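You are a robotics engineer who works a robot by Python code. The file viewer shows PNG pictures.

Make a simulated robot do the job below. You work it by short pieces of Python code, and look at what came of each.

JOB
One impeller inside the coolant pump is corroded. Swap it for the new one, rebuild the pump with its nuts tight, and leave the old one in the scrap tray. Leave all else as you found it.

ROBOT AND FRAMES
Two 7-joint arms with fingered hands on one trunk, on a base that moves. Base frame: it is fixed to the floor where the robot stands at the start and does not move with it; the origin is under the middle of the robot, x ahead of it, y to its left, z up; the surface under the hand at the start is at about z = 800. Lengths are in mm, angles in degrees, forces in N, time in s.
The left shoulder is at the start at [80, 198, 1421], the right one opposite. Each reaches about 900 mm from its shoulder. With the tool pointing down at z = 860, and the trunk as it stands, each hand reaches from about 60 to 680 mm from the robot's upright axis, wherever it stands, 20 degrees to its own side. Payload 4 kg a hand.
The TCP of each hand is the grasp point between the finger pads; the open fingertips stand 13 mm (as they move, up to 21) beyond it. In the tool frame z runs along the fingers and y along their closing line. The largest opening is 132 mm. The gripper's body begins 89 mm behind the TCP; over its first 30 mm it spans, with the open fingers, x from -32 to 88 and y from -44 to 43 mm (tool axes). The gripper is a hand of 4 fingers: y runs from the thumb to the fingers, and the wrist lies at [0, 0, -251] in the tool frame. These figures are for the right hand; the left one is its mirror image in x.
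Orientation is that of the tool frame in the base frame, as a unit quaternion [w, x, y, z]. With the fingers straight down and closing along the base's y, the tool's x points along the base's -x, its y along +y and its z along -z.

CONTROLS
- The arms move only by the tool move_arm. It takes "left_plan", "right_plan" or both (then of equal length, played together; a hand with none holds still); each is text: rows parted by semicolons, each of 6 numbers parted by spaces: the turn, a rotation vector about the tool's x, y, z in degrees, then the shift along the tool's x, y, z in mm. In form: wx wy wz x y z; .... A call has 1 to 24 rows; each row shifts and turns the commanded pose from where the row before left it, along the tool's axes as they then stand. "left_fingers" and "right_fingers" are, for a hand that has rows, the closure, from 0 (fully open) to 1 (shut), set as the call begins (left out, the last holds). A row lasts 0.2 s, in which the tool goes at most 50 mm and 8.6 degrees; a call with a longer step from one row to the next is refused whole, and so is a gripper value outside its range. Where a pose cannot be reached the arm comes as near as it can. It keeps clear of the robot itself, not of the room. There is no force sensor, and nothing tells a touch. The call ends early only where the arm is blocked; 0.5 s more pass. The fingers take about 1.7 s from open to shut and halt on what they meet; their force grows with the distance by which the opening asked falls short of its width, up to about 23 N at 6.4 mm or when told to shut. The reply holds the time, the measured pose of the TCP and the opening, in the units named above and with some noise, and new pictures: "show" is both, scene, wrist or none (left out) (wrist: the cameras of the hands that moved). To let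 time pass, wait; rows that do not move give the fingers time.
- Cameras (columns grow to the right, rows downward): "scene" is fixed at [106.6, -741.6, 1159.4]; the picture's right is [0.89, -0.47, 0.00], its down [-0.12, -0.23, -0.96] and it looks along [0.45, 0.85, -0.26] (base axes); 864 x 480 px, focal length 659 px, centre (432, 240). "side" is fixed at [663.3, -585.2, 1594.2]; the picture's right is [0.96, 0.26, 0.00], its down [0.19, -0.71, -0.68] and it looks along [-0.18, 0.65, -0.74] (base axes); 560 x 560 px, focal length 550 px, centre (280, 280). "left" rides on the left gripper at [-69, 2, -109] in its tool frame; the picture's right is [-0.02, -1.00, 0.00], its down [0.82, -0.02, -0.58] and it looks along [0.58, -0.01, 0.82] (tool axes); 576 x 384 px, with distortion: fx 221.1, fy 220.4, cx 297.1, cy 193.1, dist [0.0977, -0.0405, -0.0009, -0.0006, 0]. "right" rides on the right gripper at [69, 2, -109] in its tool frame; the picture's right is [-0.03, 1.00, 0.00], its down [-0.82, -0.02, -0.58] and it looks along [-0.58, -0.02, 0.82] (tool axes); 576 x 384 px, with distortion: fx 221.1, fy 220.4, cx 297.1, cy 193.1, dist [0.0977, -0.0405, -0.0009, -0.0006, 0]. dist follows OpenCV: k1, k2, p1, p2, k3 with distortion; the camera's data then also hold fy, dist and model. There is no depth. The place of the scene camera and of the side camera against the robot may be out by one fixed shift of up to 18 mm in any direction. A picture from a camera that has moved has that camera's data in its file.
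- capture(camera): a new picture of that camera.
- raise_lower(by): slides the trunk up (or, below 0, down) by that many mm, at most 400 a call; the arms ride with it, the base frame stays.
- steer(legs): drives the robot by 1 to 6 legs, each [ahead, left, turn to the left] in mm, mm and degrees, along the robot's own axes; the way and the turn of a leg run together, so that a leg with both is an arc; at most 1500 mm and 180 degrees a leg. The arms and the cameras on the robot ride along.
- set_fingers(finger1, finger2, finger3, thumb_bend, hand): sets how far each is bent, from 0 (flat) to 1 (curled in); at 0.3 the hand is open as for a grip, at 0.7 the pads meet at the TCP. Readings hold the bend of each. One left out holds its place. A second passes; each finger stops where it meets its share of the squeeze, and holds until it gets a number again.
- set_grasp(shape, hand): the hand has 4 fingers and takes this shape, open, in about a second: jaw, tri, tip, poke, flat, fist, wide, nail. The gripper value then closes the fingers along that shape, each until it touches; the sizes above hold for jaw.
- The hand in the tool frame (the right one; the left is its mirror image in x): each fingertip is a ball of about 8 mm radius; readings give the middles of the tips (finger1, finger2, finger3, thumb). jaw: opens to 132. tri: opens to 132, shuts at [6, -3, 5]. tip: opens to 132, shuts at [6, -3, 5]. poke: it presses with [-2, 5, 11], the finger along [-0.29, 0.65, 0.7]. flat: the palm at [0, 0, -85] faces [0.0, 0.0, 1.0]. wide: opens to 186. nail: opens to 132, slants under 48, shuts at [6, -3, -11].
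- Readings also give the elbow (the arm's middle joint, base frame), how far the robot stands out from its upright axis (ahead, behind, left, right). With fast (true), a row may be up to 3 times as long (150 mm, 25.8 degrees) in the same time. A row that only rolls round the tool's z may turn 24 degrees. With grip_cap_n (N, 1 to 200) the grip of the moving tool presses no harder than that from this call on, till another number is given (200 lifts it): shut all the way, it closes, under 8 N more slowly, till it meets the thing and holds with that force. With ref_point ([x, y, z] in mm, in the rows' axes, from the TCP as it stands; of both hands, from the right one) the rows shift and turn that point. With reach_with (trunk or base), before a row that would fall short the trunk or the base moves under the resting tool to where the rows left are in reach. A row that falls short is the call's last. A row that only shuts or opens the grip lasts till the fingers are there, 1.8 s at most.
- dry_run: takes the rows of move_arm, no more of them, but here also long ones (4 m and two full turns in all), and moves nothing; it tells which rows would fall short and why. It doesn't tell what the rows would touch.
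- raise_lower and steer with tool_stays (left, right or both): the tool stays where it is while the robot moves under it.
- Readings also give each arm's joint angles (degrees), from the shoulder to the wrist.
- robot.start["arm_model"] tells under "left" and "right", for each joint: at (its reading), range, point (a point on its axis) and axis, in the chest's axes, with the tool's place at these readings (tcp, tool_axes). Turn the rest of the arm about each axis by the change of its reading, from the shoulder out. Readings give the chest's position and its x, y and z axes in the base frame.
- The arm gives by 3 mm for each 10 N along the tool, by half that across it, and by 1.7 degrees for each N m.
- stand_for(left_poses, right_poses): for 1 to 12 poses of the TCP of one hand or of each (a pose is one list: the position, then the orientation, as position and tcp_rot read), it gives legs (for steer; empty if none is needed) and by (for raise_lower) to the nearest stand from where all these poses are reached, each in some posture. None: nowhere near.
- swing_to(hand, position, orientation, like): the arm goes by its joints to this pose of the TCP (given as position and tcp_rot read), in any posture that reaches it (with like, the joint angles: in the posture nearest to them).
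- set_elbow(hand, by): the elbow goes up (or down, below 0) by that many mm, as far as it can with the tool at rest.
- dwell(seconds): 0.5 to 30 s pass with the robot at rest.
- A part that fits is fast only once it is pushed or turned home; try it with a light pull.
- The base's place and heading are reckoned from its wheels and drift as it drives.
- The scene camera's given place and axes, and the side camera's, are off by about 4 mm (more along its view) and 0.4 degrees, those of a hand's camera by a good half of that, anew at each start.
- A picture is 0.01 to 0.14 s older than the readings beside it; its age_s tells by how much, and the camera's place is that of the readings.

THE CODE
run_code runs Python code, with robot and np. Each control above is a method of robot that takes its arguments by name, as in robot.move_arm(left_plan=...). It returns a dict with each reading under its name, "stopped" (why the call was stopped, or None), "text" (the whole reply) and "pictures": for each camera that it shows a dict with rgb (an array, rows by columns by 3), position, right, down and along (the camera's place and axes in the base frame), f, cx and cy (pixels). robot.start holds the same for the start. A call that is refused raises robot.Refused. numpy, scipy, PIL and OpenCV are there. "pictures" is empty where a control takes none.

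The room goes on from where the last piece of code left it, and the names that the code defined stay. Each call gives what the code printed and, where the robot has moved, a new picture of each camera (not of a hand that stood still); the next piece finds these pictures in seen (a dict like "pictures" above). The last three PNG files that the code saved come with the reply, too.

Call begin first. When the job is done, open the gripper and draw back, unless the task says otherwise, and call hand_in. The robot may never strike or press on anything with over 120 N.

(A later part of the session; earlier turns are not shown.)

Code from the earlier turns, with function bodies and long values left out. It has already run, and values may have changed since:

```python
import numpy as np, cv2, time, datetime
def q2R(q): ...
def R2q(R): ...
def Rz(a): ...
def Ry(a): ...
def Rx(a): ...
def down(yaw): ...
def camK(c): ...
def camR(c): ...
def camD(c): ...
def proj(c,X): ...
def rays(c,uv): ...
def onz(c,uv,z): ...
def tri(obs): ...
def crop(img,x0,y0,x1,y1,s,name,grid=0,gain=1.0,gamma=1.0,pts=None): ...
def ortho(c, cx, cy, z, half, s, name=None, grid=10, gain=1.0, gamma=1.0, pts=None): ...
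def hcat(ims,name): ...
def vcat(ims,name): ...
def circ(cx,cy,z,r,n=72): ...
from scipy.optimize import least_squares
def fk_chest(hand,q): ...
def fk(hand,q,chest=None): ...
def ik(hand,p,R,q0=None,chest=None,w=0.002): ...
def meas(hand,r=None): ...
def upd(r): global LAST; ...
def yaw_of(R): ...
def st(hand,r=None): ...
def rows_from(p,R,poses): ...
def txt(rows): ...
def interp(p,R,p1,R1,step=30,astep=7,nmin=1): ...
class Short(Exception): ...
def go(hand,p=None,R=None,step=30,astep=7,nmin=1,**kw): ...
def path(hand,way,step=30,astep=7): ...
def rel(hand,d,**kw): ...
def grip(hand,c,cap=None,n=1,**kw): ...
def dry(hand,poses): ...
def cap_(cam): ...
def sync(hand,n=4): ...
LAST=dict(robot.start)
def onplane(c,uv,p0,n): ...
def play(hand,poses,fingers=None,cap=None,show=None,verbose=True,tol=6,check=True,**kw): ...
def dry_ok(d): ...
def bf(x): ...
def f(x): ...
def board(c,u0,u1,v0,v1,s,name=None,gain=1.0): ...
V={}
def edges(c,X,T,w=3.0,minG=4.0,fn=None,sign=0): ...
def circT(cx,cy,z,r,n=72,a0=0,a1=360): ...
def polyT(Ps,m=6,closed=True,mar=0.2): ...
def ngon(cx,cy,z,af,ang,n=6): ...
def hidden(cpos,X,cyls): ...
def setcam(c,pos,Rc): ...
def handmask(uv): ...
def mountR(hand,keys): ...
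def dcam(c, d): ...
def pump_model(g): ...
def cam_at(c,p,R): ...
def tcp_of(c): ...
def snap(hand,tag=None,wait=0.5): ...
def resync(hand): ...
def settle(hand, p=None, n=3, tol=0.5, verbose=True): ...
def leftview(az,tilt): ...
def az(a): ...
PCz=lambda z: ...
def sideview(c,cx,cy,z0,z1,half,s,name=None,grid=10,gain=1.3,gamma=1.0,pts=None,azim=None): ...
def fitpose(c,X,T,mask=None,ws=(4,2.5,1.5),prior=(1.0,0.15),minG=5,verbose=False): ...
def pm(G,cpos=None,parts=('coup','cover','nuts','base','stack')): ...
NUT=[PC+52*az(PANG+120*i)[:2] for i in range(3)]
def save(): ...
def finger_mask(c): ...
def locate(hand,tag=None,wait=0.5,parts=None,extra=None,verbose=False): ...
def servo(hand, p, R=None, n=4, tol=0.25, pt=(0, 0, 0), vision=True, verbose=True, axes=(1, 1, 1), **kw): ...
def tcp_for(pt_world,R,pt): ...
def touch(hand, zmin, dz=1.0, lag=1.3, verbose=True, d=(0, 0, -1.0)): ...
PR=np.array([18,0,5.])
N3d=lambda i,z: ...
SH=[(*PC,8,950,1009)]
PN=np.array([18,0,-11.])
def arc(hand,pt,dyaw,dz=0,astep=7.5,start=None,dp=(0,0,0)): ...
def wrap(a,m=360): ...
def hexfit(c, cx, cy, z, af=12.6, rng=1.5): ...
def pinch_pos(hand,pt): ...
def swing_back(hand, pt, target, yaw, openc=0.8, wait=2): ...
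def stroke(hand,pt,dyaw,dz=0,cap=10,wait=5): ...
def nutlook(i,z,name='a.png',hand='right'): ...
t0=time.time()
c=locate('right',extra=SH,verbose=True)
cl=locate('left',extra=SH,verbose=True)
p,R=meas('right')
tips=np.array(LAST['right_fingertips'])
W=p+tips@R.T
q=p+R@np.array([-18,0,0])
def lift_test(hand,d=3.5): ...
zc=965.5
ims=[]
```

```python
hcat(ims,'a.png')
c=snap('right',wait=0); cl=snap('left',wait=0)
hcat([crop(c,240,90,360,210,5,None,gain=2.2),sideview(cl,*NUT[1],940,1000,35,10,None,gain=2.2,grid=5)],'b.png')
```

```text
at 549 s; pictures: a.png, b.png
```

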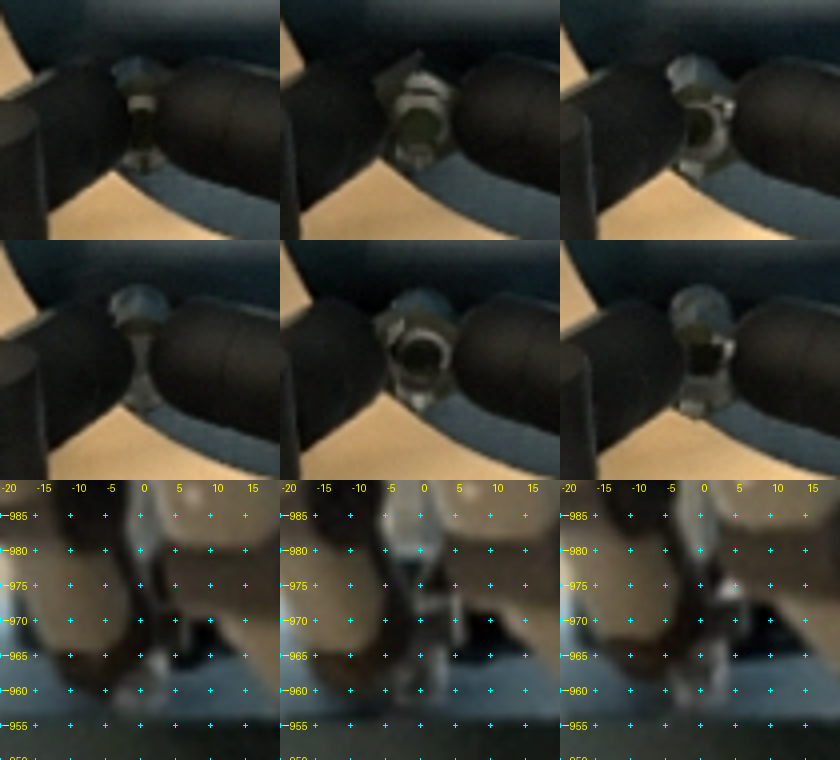

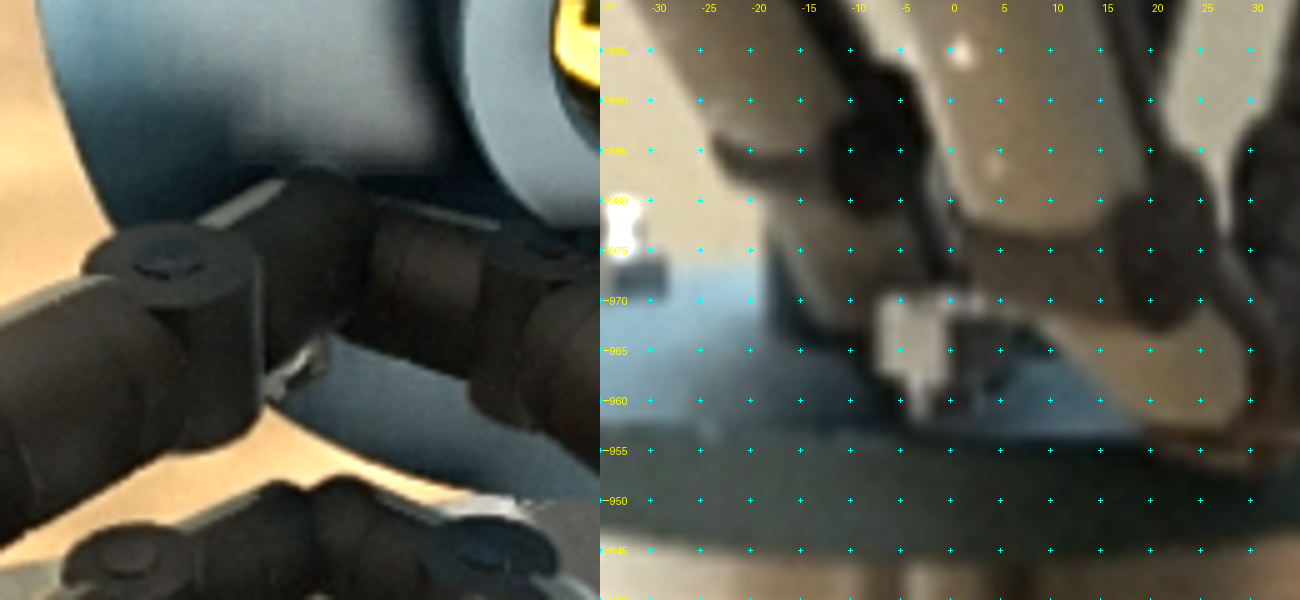

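```python
grip('right',0.8,n=4)
e=swing_back('right',PR,N3d(1,967.5),138,openc=0.78); print(e)
c,cl=nutlook(1,969.5)
print(hexfit(c,*NUT[1],969.5))
a=ortho(V['s1'],695,130,812,70,7,'b.png',grid=10,gain=1.3)
```

```text
right t=550.7 p [376.9 213.8 971.1] yaw -170.6 z-ax [0.0, -0.002, -1.0] err [-1.98  0.66 -1.58] [-0.11 -0.01  0.4 ] open 27.3 q [-34, 3, 46, 58, 129, 135, -76] 
[-0.81 -1.48 -0.85]
(np.float64(6.972572038523398), 57, np.float64(0.5), np.float64(0.5))
at 555 s; pictures: scene, right, side, a.png, b.png
```

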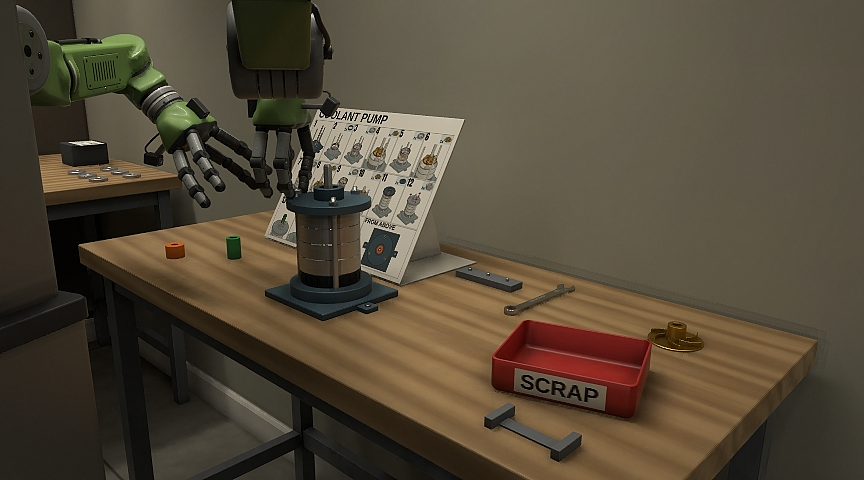

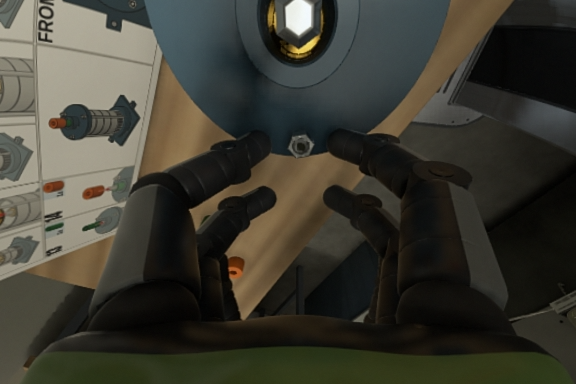

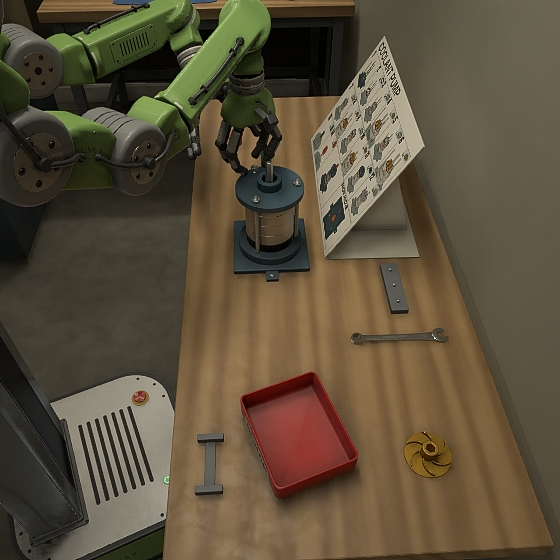

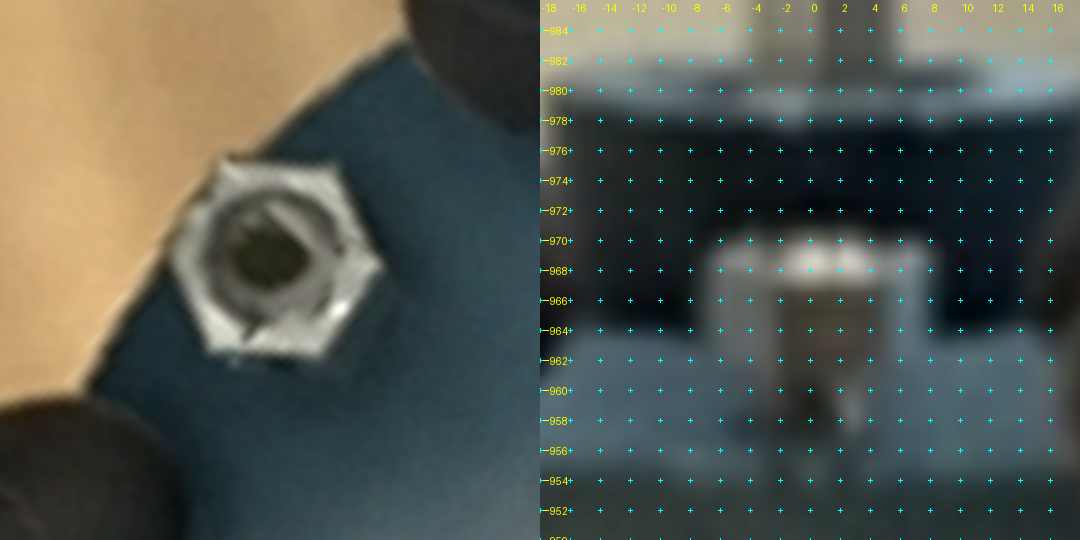

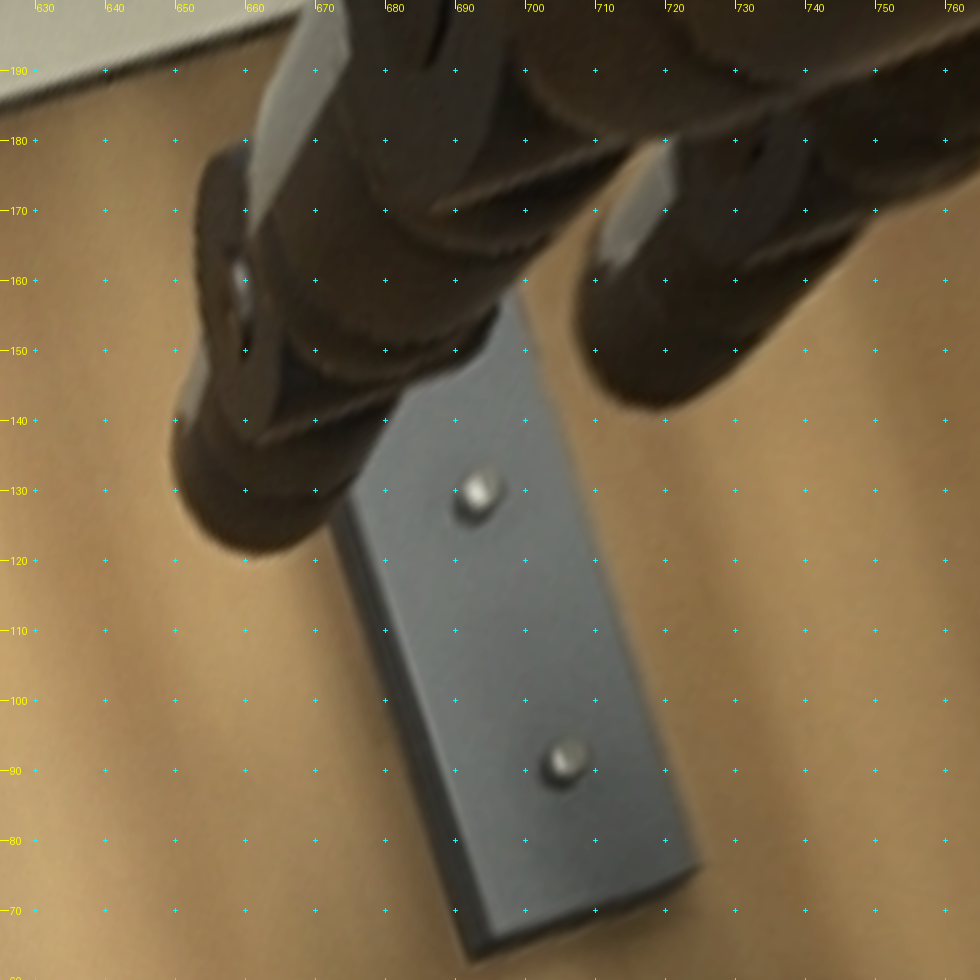

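```python
rel('right',[0,0,40],step=15); upd(robot.set_grasp(shape='nail',hand='right')); grip('right',0.8,n=3)
go('right',tcp_for(N3d(1,985),117,PN),117,step=10)
go('right',tcp_for(N3d(1,971),117,PN),117,step=5)
c=servo('right',N3d(1,971),117,pt=PN,tol=0.45,extra=SH)
r=grip('right',1.0,cap=6,n=8); print(r['right_fingertips'])
c0=snap('right'); l0=snap('left',wait=0)
rel('right',[0,0,14],step=2); print(LAST['right_fingertips'])
c1=snap('right'); l1=snap('left',wait=0)
vcat([hcat([crop(c,255,115,345,195,7,None,gain=2) for c in (c0,c1)],None),hcat([sideview(c,*NUT[1],950,1000,35,9,None,gain=2,grid=5) for c in (l0,l1)],None)],'a.png')
```

```text
right t=555.5 p [ 385.3  228.2 1009.7] yaw 138.3 z-ax [-0.002, -0.006, -1.0] err [ 2.02  0.2  -2.8 ] [-0.32  0.12  0.27] open 29.2 q [-34, 9, 44, 59, 121, 146, -34] 
right t=559.4 p [ 385.6  228.6 1009.6] yaw 138.4 z-ax [-0.002, -0.006, -1.0] err [ 2.32  0.6  -2.9 ] [-0.32  0.12  0.42] open 25.6 q [-34, 9, 44, 59, 121, 146, -34] 
right t=560.7 p [388.  233.1 972.5] yaw 117.3 z-ax [0.001, -0.003, -1.0] err [-0.49  1.11 -1.5 ] [-0.16 -0.04  0.33] open 26.2 q [-34, 13, 31, 63, 127, 138, -7] 
right t=561.6 p [388.9 232.3 958.7] yaw 117.3 z-ax [0.001, -0.005, -1.0] err [ 0.41  0.31 -1.3 ] [-0.32 -0.08  0.33] open 26.2 q [-34, 14, 29, 63, 130, 135, -4] 
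  servo 0 [-0.4  -0.98  1.59] [ 0.41 -0.01 -0.36]
  servo 1 [ 0.1  -0.79  0.41] [-0.19 -0.15  0.26]
  servo 2 [-0.12  0.14  0.02] [-0.1  -0.25  0.24]
right t=566.7 p [389.2 232.6 960.7] yaw 116.8 z-ax [-0.002, 0.004, -1.0] err [0.59 0.75 0.72] [ 0.22  0.14 -0.18] open 3.9 q [-33, 13, 29, 64, 130, 135, -4] 
[[18.6, 12.7, -10.8], [-17.7, 5.4, -12.1], [-17.7, -5.6, -12.1], [17.8, -12.1, -11.4]]
right t=568.9 p [388.5 231.1 975.4] yaw 116.8 z-ax [-0.002, 0.004, -1.0] err [-0.11 -0.75  1.42] [ 0.22  0.14 -0.18] open 3.5 q [-33, 12, 32, 64, 127, 138, -7] 
[[18.6, 12.7, -10.8], [-17.7, 5.4, -12.1], [-17.7, -5.6, -12.1], [18.5, -10.4, -11.6]]
at 569 s; pictures: scene, right, side, a.png
```

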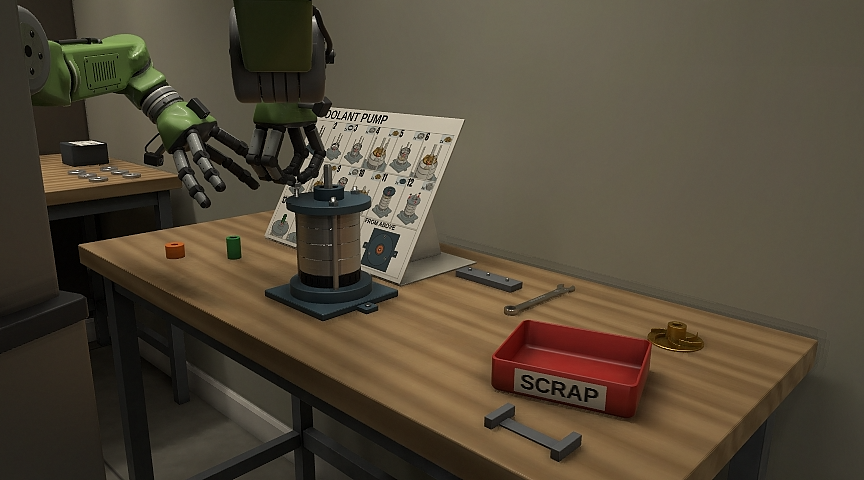

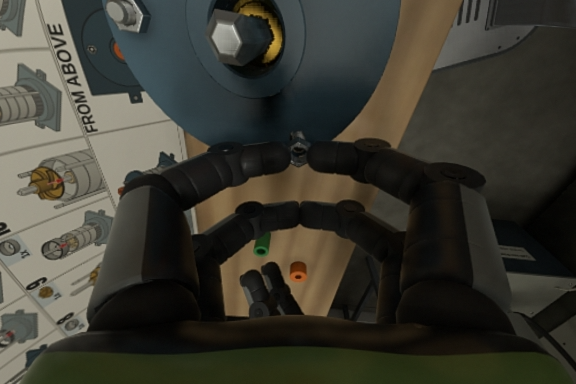

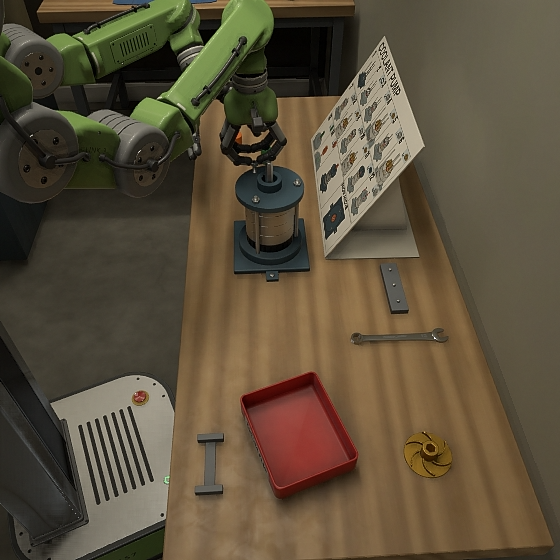

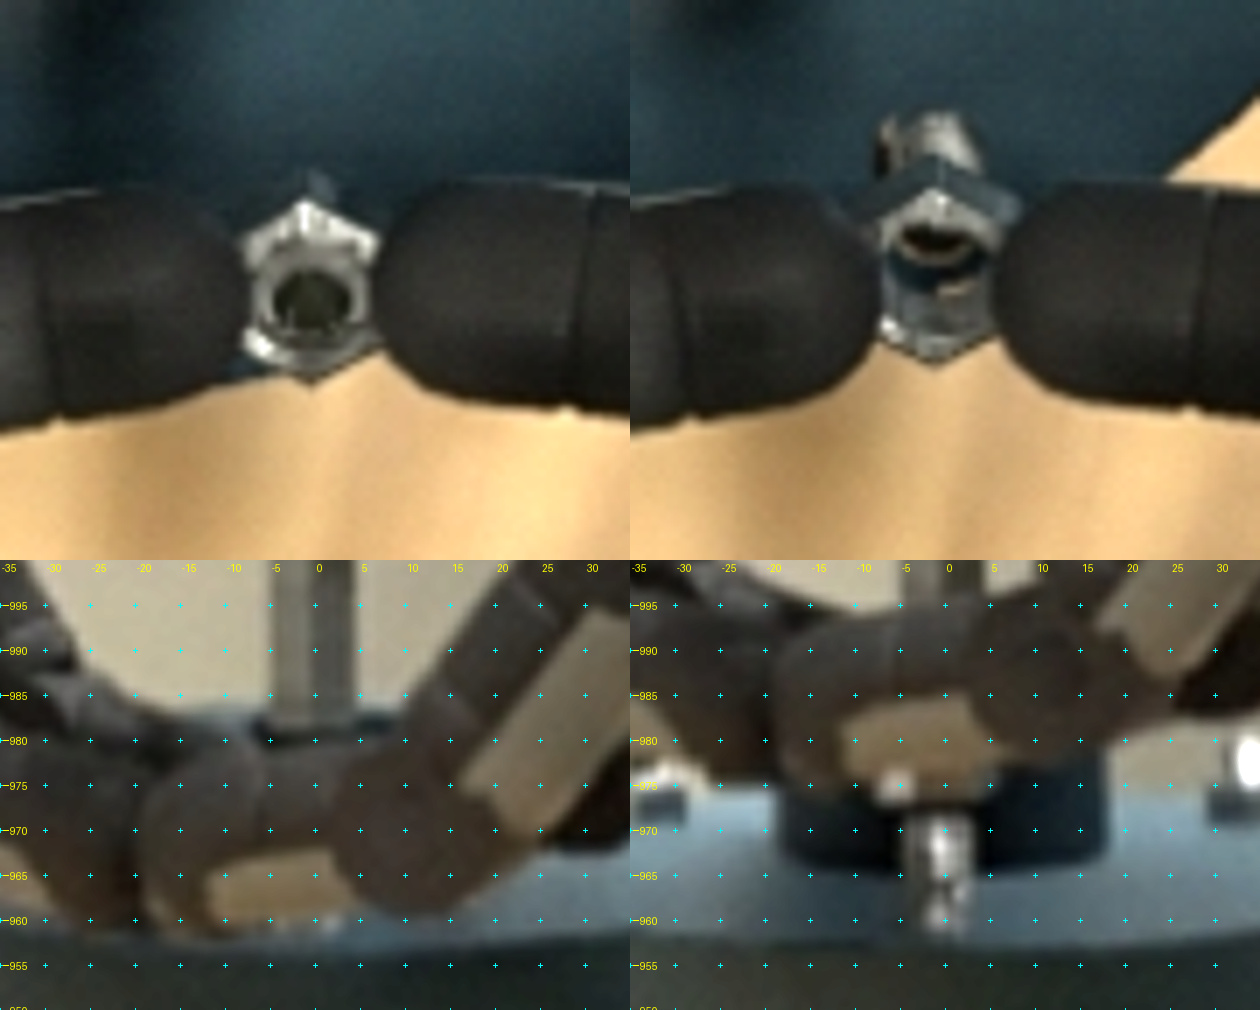

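```python
rel('right',[0,0,40],step=4)
c1=snap('right'); l1=snap('left',wait=0); pp=pinch_pos('right',PN); print(pp,LAST['right_fingertips'])
hcat([crop(c1,255,115,345,195,7,None,gain=2),sideview(l1,pp[0],pp[1],pp[2]-25,pp[2]+15,25,14,None,gain=2,grid=5,pts=[pp])],'a.png')
```

```text
right t=571.8 p [ 390.   232.1 1015.3] yaw 116.8 z-ax [-0.004, 0.005, -1.0] err [1.39 0.25 1.32] [ 0.28  0.23 -0.18] open 3.5 q [-33, 11, 40, 62, 120, 148, -14] 
[ 398.16  216.08 1026.19] [[18.6, 12.7, -10.8], [-17.7, 5.4, -12.1], [-17.7, -5.6, -12.1], [18.5, -10.4, -11.6]]
at 572 s; pictures: scene, right, side, a.png
```

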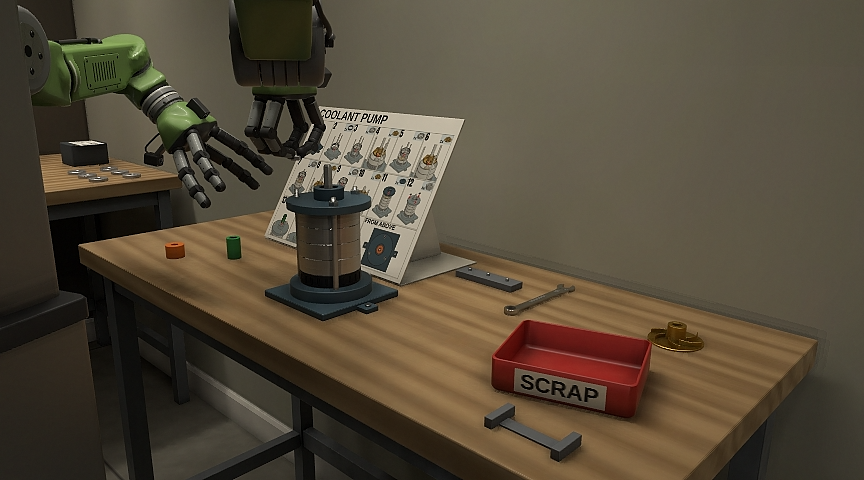

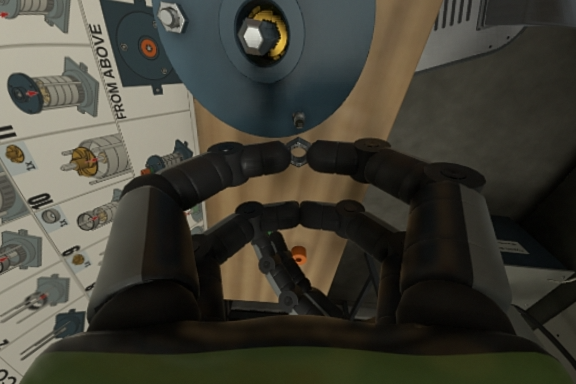

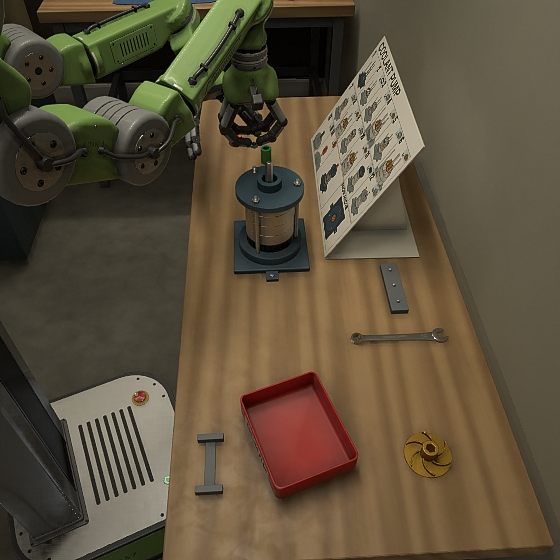

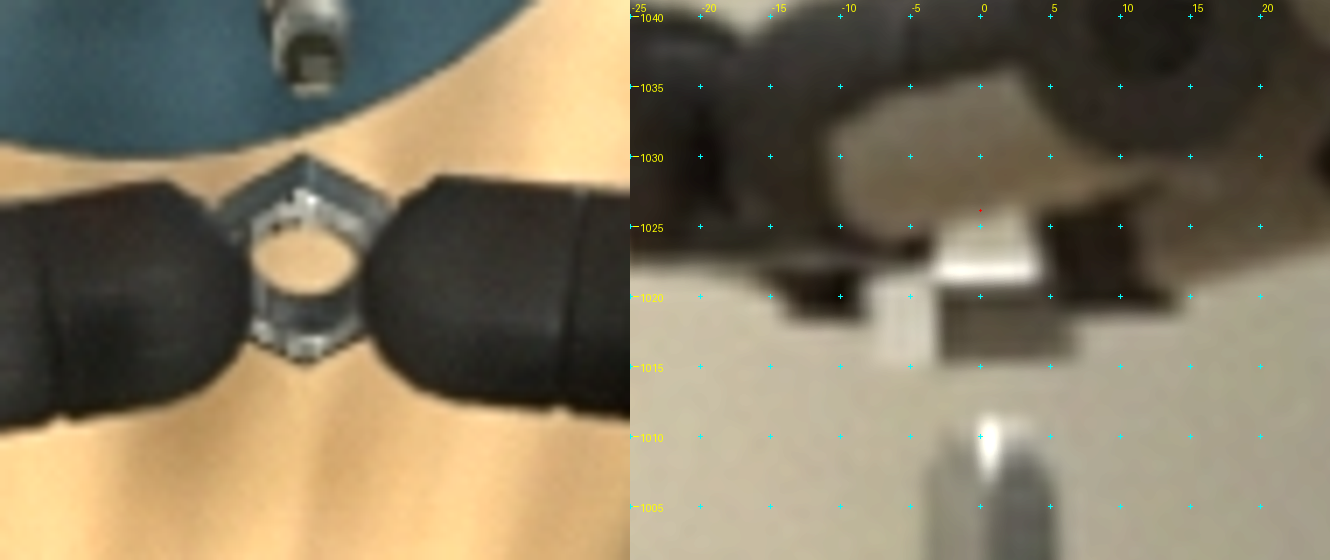

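```python
NSPOT={1:np.array([592,60.]),0:np.array([535,42.]),2:np.array([580,-5.])}
def sp(i,z): return np.array([*NSPOT[i],z])
go('right',tcp_for([440,150,1032],100,PN),100,step=12)
go('right',tcp_for([560,70,1000],50,PN),50,step=15)
go('right',tcp_for(sp(1,850),18,PN),18,step=15)
c1=snap('right')
go('right',tcp_for(sp(1,816),18,PN),18,step=6); settle('right')
c2=snap('right')
hcat([crop(c,255,115,345,195,7,None,gain=2) for c in (c1,c2)],'a.png')
```

```text
right t=574.2 p [ 437.6  166.1 1021. ] yaw 100.0 z-ax [-0.0, 0.003, -1.0] err [ 0.73 -1.63  0.  ] [ 0.16  0.01 -0.02] open 3.5 q [-25, -1, 49, 67, 115, 154, -11] 
right t=576.9 p [572.9  82.2 988.9] yaw 50.1 z-ax [0.005, 0.004, -1.0] err [ 1.33 -1.59 -0.1 ] [ 0.25 -0.26  0.05] open 3.0 q [-4, 5, 35, 72, 121, 147, 25] 
right t=580.2 p [609.2  64.7 838. ] yaw 17.7 z-ax [0.001, 0.008, -1.0] err [ 0.08 -0.86 -1.  ] [ 0.47 -0.04 -0.28] open 3.6 q [0, 18, 7, 64, 146, 108, 77] 
right t=582.3 p [608.1  64.4 804.8] yaw 17.7 z-ax [0.001, 0.008, -1.0] err [-1.02 -1.16 -0.2 ] [ 0.47 -0.04 -0.28] open 3.6 q [0, 22, 3, 58, 150, 99, 81] 
right t=585.4 p [609.5  66.3 805.8] yaw 17.7 z-ax [0.003, 0.009, -1.0] err [0.38 0.74 0.8 ] [ 0.49 -0.15 -0.28] open 3.6 q [0, 22, 3, 58, 150, 99, 81]
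at 586 s; pictures: scene, right, side, a.png
```

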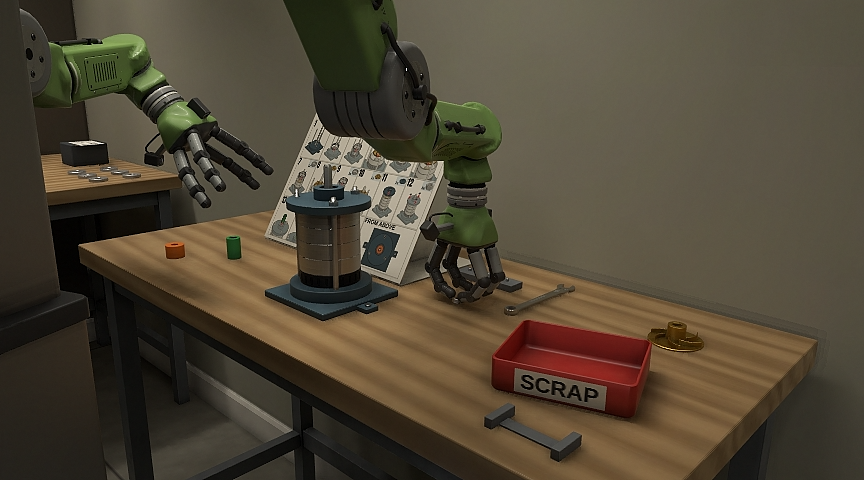

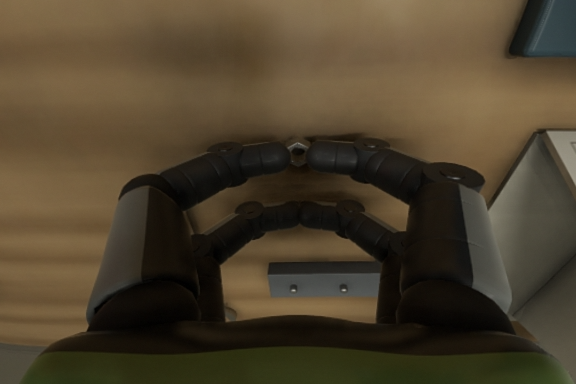

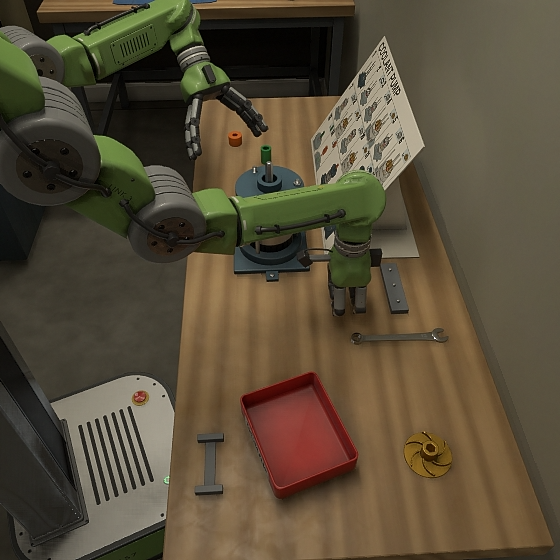

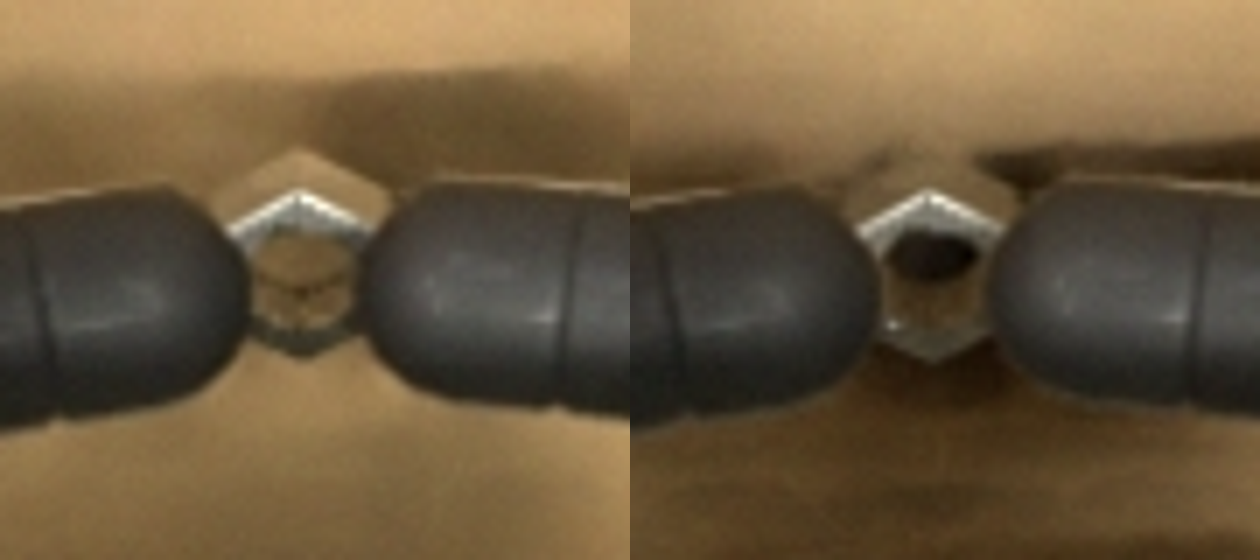

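```python
hit,e=touch('right',797)
rel('right',[0,0,e-0.3],verbose=False)
grip('right',0.8,n=3); c=snap('right','nut1_table'); print(pinch_pos('right',PN),hexfit(c,*NSPOT[1],806.7))
rel('right',[0,0,40],step=10); c2=snap('right','nut1_table2')
hcat([crop(c,255,115,345,195,7,None,gain=2),ortho(c2,*NSPOT[1],806.7,20,14,gain=1.5,grid=5)],'a.png')
go('right',tcp_for([560,80,1030],18,PN),18)
go('right',tcp_for(N3d(0,1030),18,PN),18)
go('right',tcp_for(N3d(0,980),18,PN),18,step=15)
c=servo('right',N3d(0,970),18,pt=PN,tol=0.7,extra=SH)
```

```text
touch [(804.0, 804.2), (803.0, 801.9), (802.0, 802.0), (801.0, 801.3), (800.0, 801.0), (799.0, 800.5), (798.0, 800.1), (797.0, 800.1)]
right t=591.7 p [609.2  65.2 800.3] yaw 17.7 z-ax [0.001, 0.008, -1.0] err [ 0.08 -0.36  1.4 ] [ 0.47 -0.04 -0.28] open 26.5 q [0, 22, 3, 57, 150, 98, 82] 
[592.05  59.53 811.14] (np.float64(6.249101740418463), 18, np.float64(1.0), np.float64(-1.0))
right t=593.5 p [608.3  65.2 837.8] yaw 17.7 z-ax [0.003, 0.009, -1.0] err [-0.82 -0.36 -1.1 ] [ 0.49 -0.15 -0.28] open 26.5 q [0, 18, 8, 64, 146, 108, 77] 
right t=595.8 p [ 574.7   82.8 1017.4] yaw 17.7 z-ax [-0.0, 0.002, -1.0] err [-2.42 -2.76 -1.6 ] [ 0.11  0.02 -0.28] open 26.5 q [-4, 6, 40, 71, 111, 158, 47] 
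right t=597.3 p [ 500.7  202.1 1018.1] yaw 17.9 z-ax [-0.001, -0.004, -1.0] err [-1.15 -0.57 -0.9 ] [-0.24  0.08 -0.05] open 26.5 q [-20, 18, 31, 63, 120, 148, 72] 
right t=599.1 p [502.9 201.5 970.1] yaw 17.8 z-ax [-0.002, 0.002, -1.0] err [ 1.05 -1.17  1.1 ] [ 0.1   0.13 -0.17] open 26.5 q [-20, 20, 22, 65, 128, 137, 80] 
  servo 0 [ -0.71   0.42 -10.55] [-0.14 -0.3   0.23]
  servo 1 [ 0.99 -0.55 -0.29] [ 0.01 -0.24  0.25]
  servo 2 [0.02 0.13 0.04] [-0.09 -0.22  0.22]
at 602 s; pictures: scene, right, side, a.png
```

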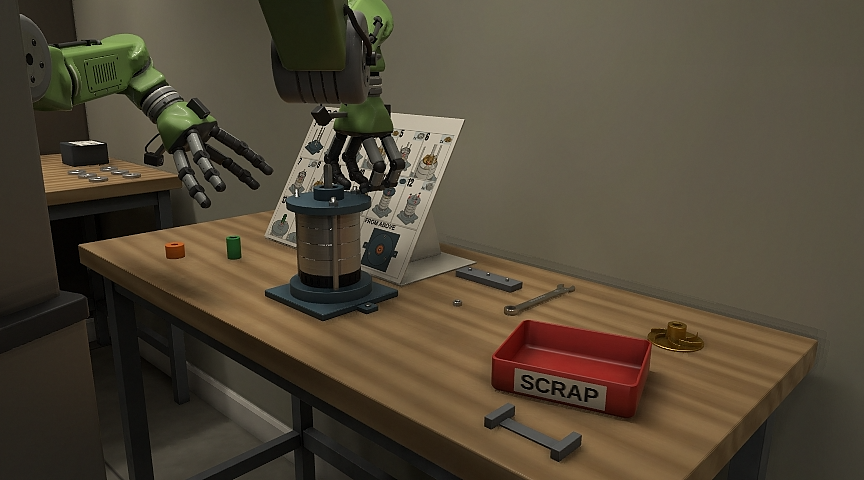

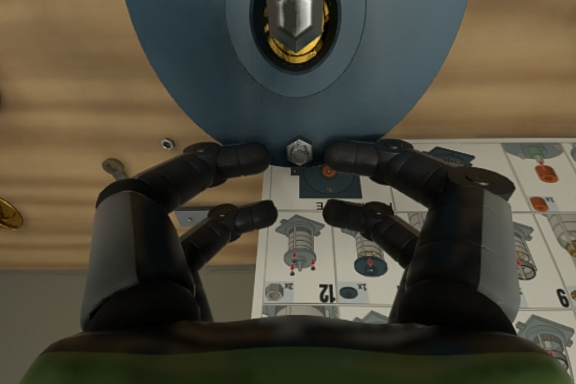

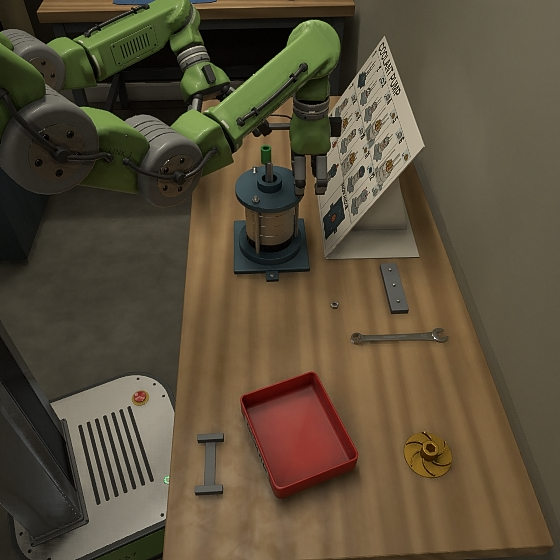

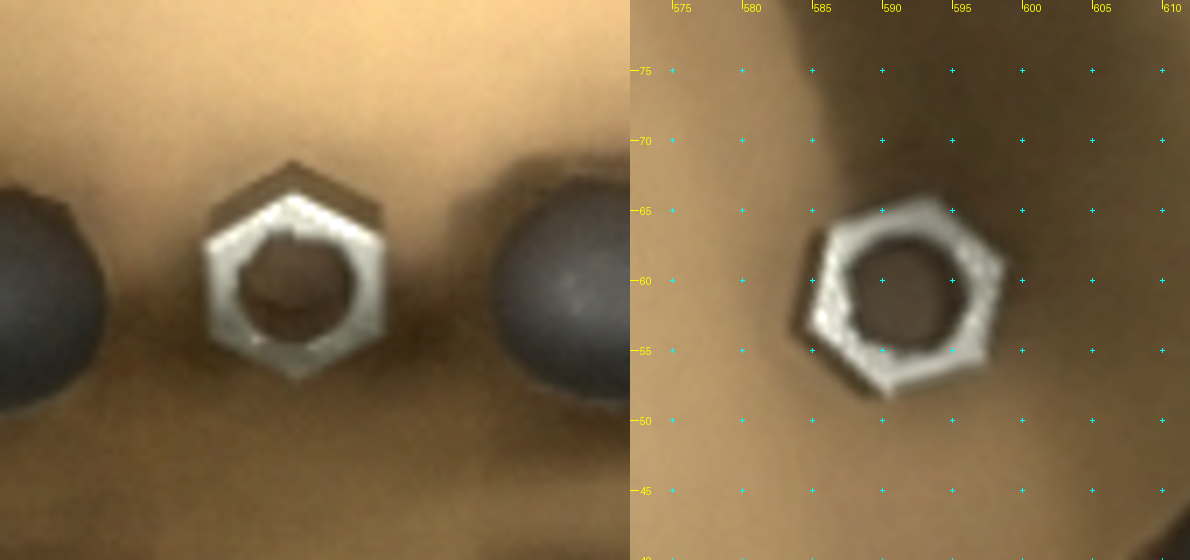

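```python
def hexang(c,cx,cy,z,af=12.6):
    s,a,dx,dy=hexfit(c,cx,cy,z,af,rng=1.0); x=np.array([cx+dx,cy+dy,a],float)
    for w in (1.5,1.2):
        X,T=polyT(ngon(x[0],x[1],z,af,x[2]),5,mar=.2); e,n,ok,b=edges(c,X,T,w=w,minG=4)
        f=lambda y:((proj(c,polyT(ngon(y[0],y[1],z,y[3],y[2]),5,mar=.2)[0])-e)*n).sum(1)[ok]
        r=least_squares(f,np.r_[x,af],loss='soft_l1',f_scale=0.2); x=r.x[:3]
    return round(x[2]%60,1),np.round(x[:2]-[cx,cy],1),round(s,1)
ims=[]
def test_turn(i,yaw0,dy,cap,z=967.0,pt=PN):
    e=swing_back('right',pt,N3d(i,z),yaw0)
    tp=stroke('right',pt,dy,0,cap=cap,wait=9)
    grip('right',0.8,n=3,verbose=False)
    c=snap('right'); print('turn',dy,'cap',cap,e,tp[[0,3]].ravel(),hexang(c,*NUT[i],963.4)); ims.append(ortho(c,*NUT[i],963.4,14,10,grid=0,gain=1.8))
c=snap('right'); print(hexang(c,*NUT[0],963.4)); ims.append(ortho(c,*NUT[0],963.4,14,10,grid=0,gain=1.8))
test_turn(0,18,-22,12)
test_turn(0,18,22,3)
hcat(ims,'a.png')
```

```text
(np.float64(18.8), array([ 0.2, -0.2]), np.float64(6.7))
turn -22 cap 12 [0.04 0.44 0.47] [ 17.9  13.4 -11.   18.4  -9.7 -11. ] (np.float64(57.2), array([ 0.1, -0.5]), np.float64(6.6))
turn 22 cap 3 [2.16 0.52 1.23] [ 17.7  12.5 -11.   18.7 -11.9 -10. ] (np.float64(57.3), array([-1.4, -0.6]), np.float64(4.9))
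at 617 s; pictures: scene, right, side, a.png
```

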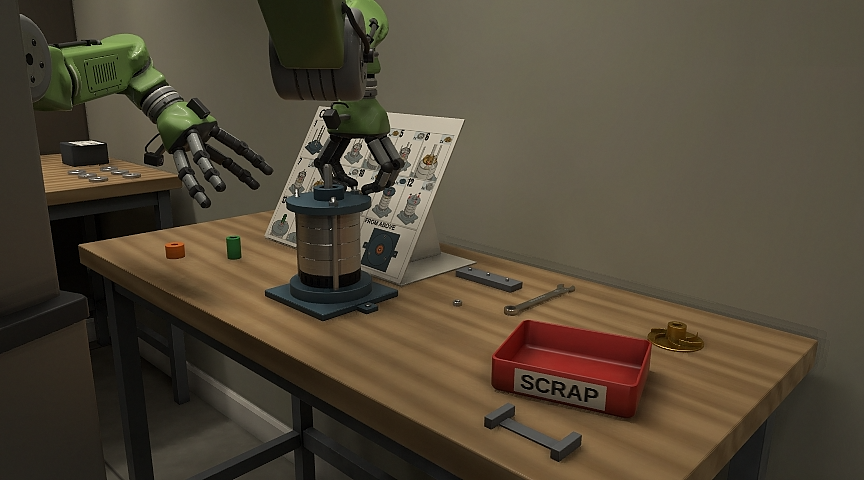

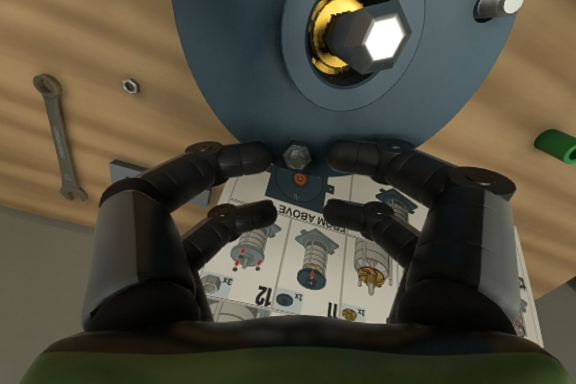

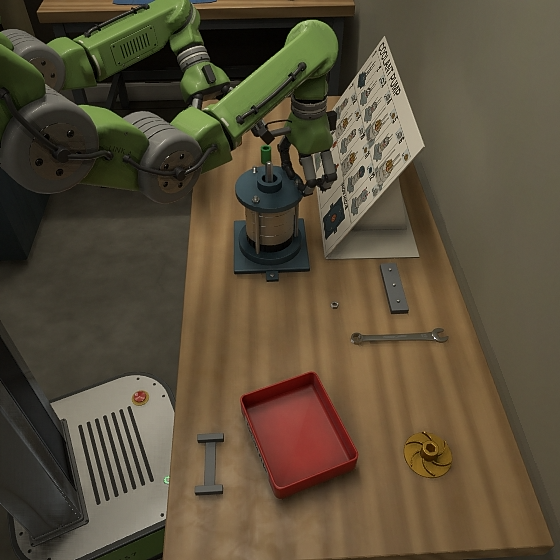

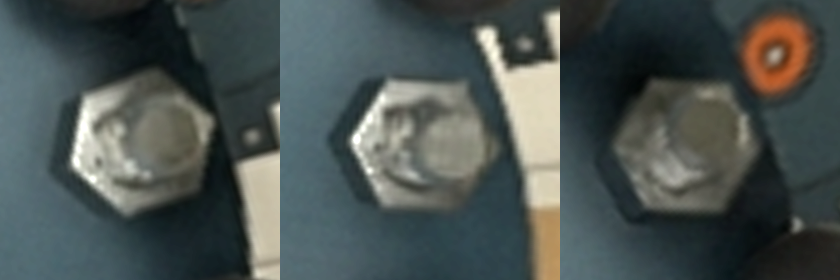

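```python
ims=[]
test_turn(0,-3,-25,12)
test_turn(0,32,-25,12)
hcat(ims,'a.png')
```

```text
turn -25 cap 12 [0.75 0.04 0.87] [ 17.5  12.2 -11.4  19.7 -10.6 -10.2] (np.float64(36.8), array([0.2, 0.1]), np.float64(4.4))
turn -25 cap 12 [-1.03  1.89  0.07] [ 17.8  14.2 -11.   17.9 -11.4 -11.5] (np.float64(18.2), array([-0.4, -0.3]), np.float64(7.1))
at 636 s; pictures: scene, right, side, a.png
```

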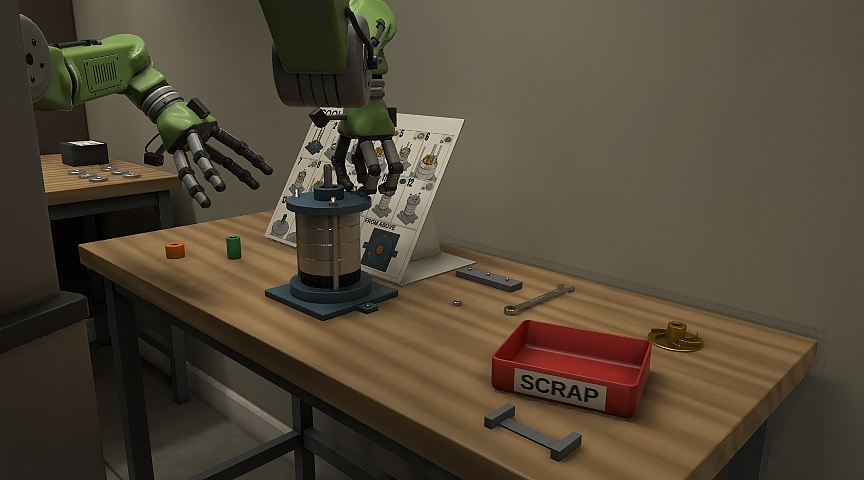

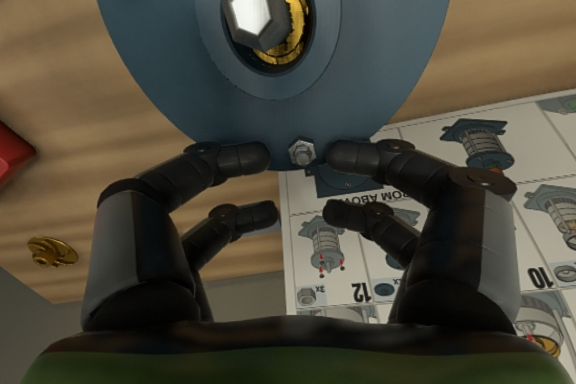

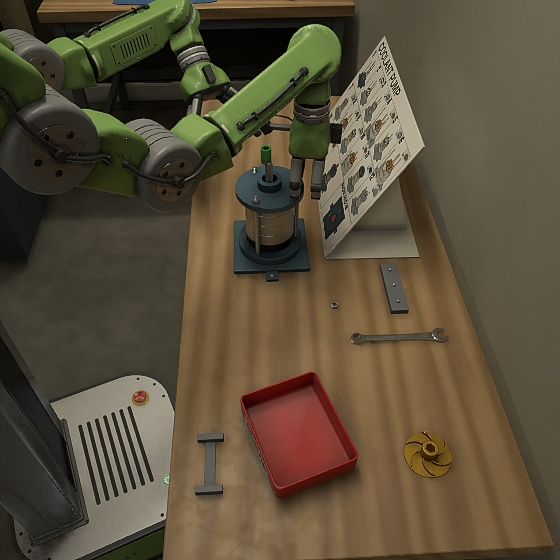

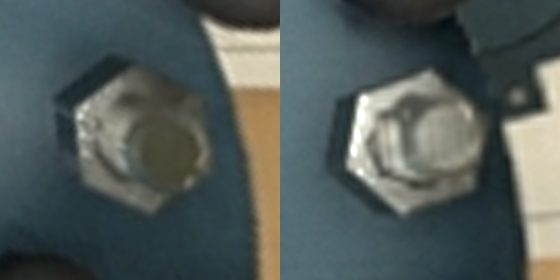

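```python
ims=[]
test_turn(0,18,-25,12)
hcat(ims,'a.png')
```

```text
turn -25 cap 12 [ 0.92 -0.46 -0.67] [ 18.3  12.   -9.8  18.4 -12.  -10.4] (np.float64(8.1), array([-1.1, -0.4]), np.float64(5.5))
at 645 s; pictures: scene, right, side, a.png
```

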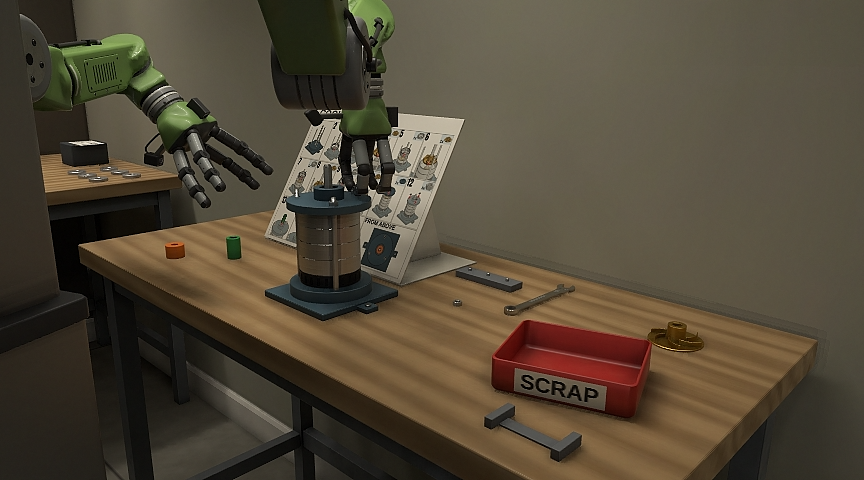

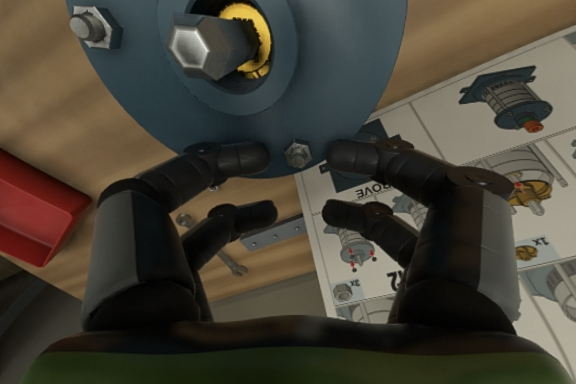

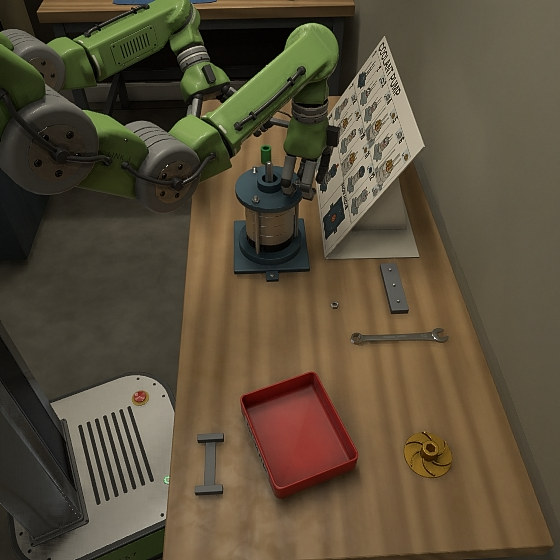

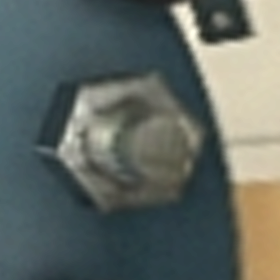

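```python
ims=[]
test_turn(0,8,40,18)
test_turn(0,-12,60,14)
def unscrew(i,pt,ymid,n,z0=966.9,dzs=0.1,cap=9,sgn=1,half=45):
    for k in range(n):
        e=swing_back('right',pt,N3d(i,z0+dzs*k),ymid-sgn*half)
        tp=stroke('right',pt,sgn*2*half,0.3*sgn,cap=cap)
        pr=[0,3] if pt[0]>0 else [1,2]; w=tp[pr[0],1]-tp[pr[1],1]; off=pinch_pos('right',pt)-N3d(i,z0+dzs*k)
        print(k,np.round(e,1),'w %.1f'%w,np.round(off,1))
        if w<16 or np.abs(off[:2]).max()>4: print('odd grip'); return False
    return True
unscrew(0,PN,18,10)
swing_back('right',PN,N3d(0,968),18,openc=0.75); c=snap('right'); ims.append(ortho(c,*NUT[0],966.5,14,10,grid=0,gain=1.8))
hcat(ims,'a.png')
```

```text
turn 40 cap 18 [1.68 0.26 0.9 ] [ 17.6  12.5 -11.3  17.3 -11.3 -11.5] (np.float64(46.7), array([-0.7,  0.7]), np.float64(5.6))
turn 60 cap 14 [-0.55  0.64  0.02] [ 19.1  11.4 -11.1  18.4 -11.3 -11.3] (np.float64(46.4), array([ 0.7, -0.4]), np.float64(5.0))
0 [ 0.6  0.9 -2.1] w 23.1 [-0.8 -0.7  1.8]
1 [ 0.7 -0.8  1.2] w 25.4 [-0.3 -0.4  0.6]
2 [ 1.4 -1.2 -1.2] w 22.3 [-0.6 -1.   2.9]
3 [1.9 1.7 1.2] w 23.8 [-1.  -0.2 -0.3]
4 [0.1 0.9 1.4] w 23.1 [-0.3 -2.   0.2]
5 [-1.9  0.3 -1. ] w 25.1 [ 1.5 -0.2  0.9]
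6 [ 0.8 -1.3 -1. ] w 22.7 [-0.5 -0.2  3.7]
7 [ 2.2 -0.7 -0.4] w 23.1 [-2.1  1.3  2.3]
8 [ 0.3 -0.5 -0.2] w 23.9 [-0.4 -0.7  1.3]
9 [ 0.3  0.6 -1.8] w 24.1 [-0.4 -1.7  2.6]
at 763 s; pictures: scene, right, side, a.png
```

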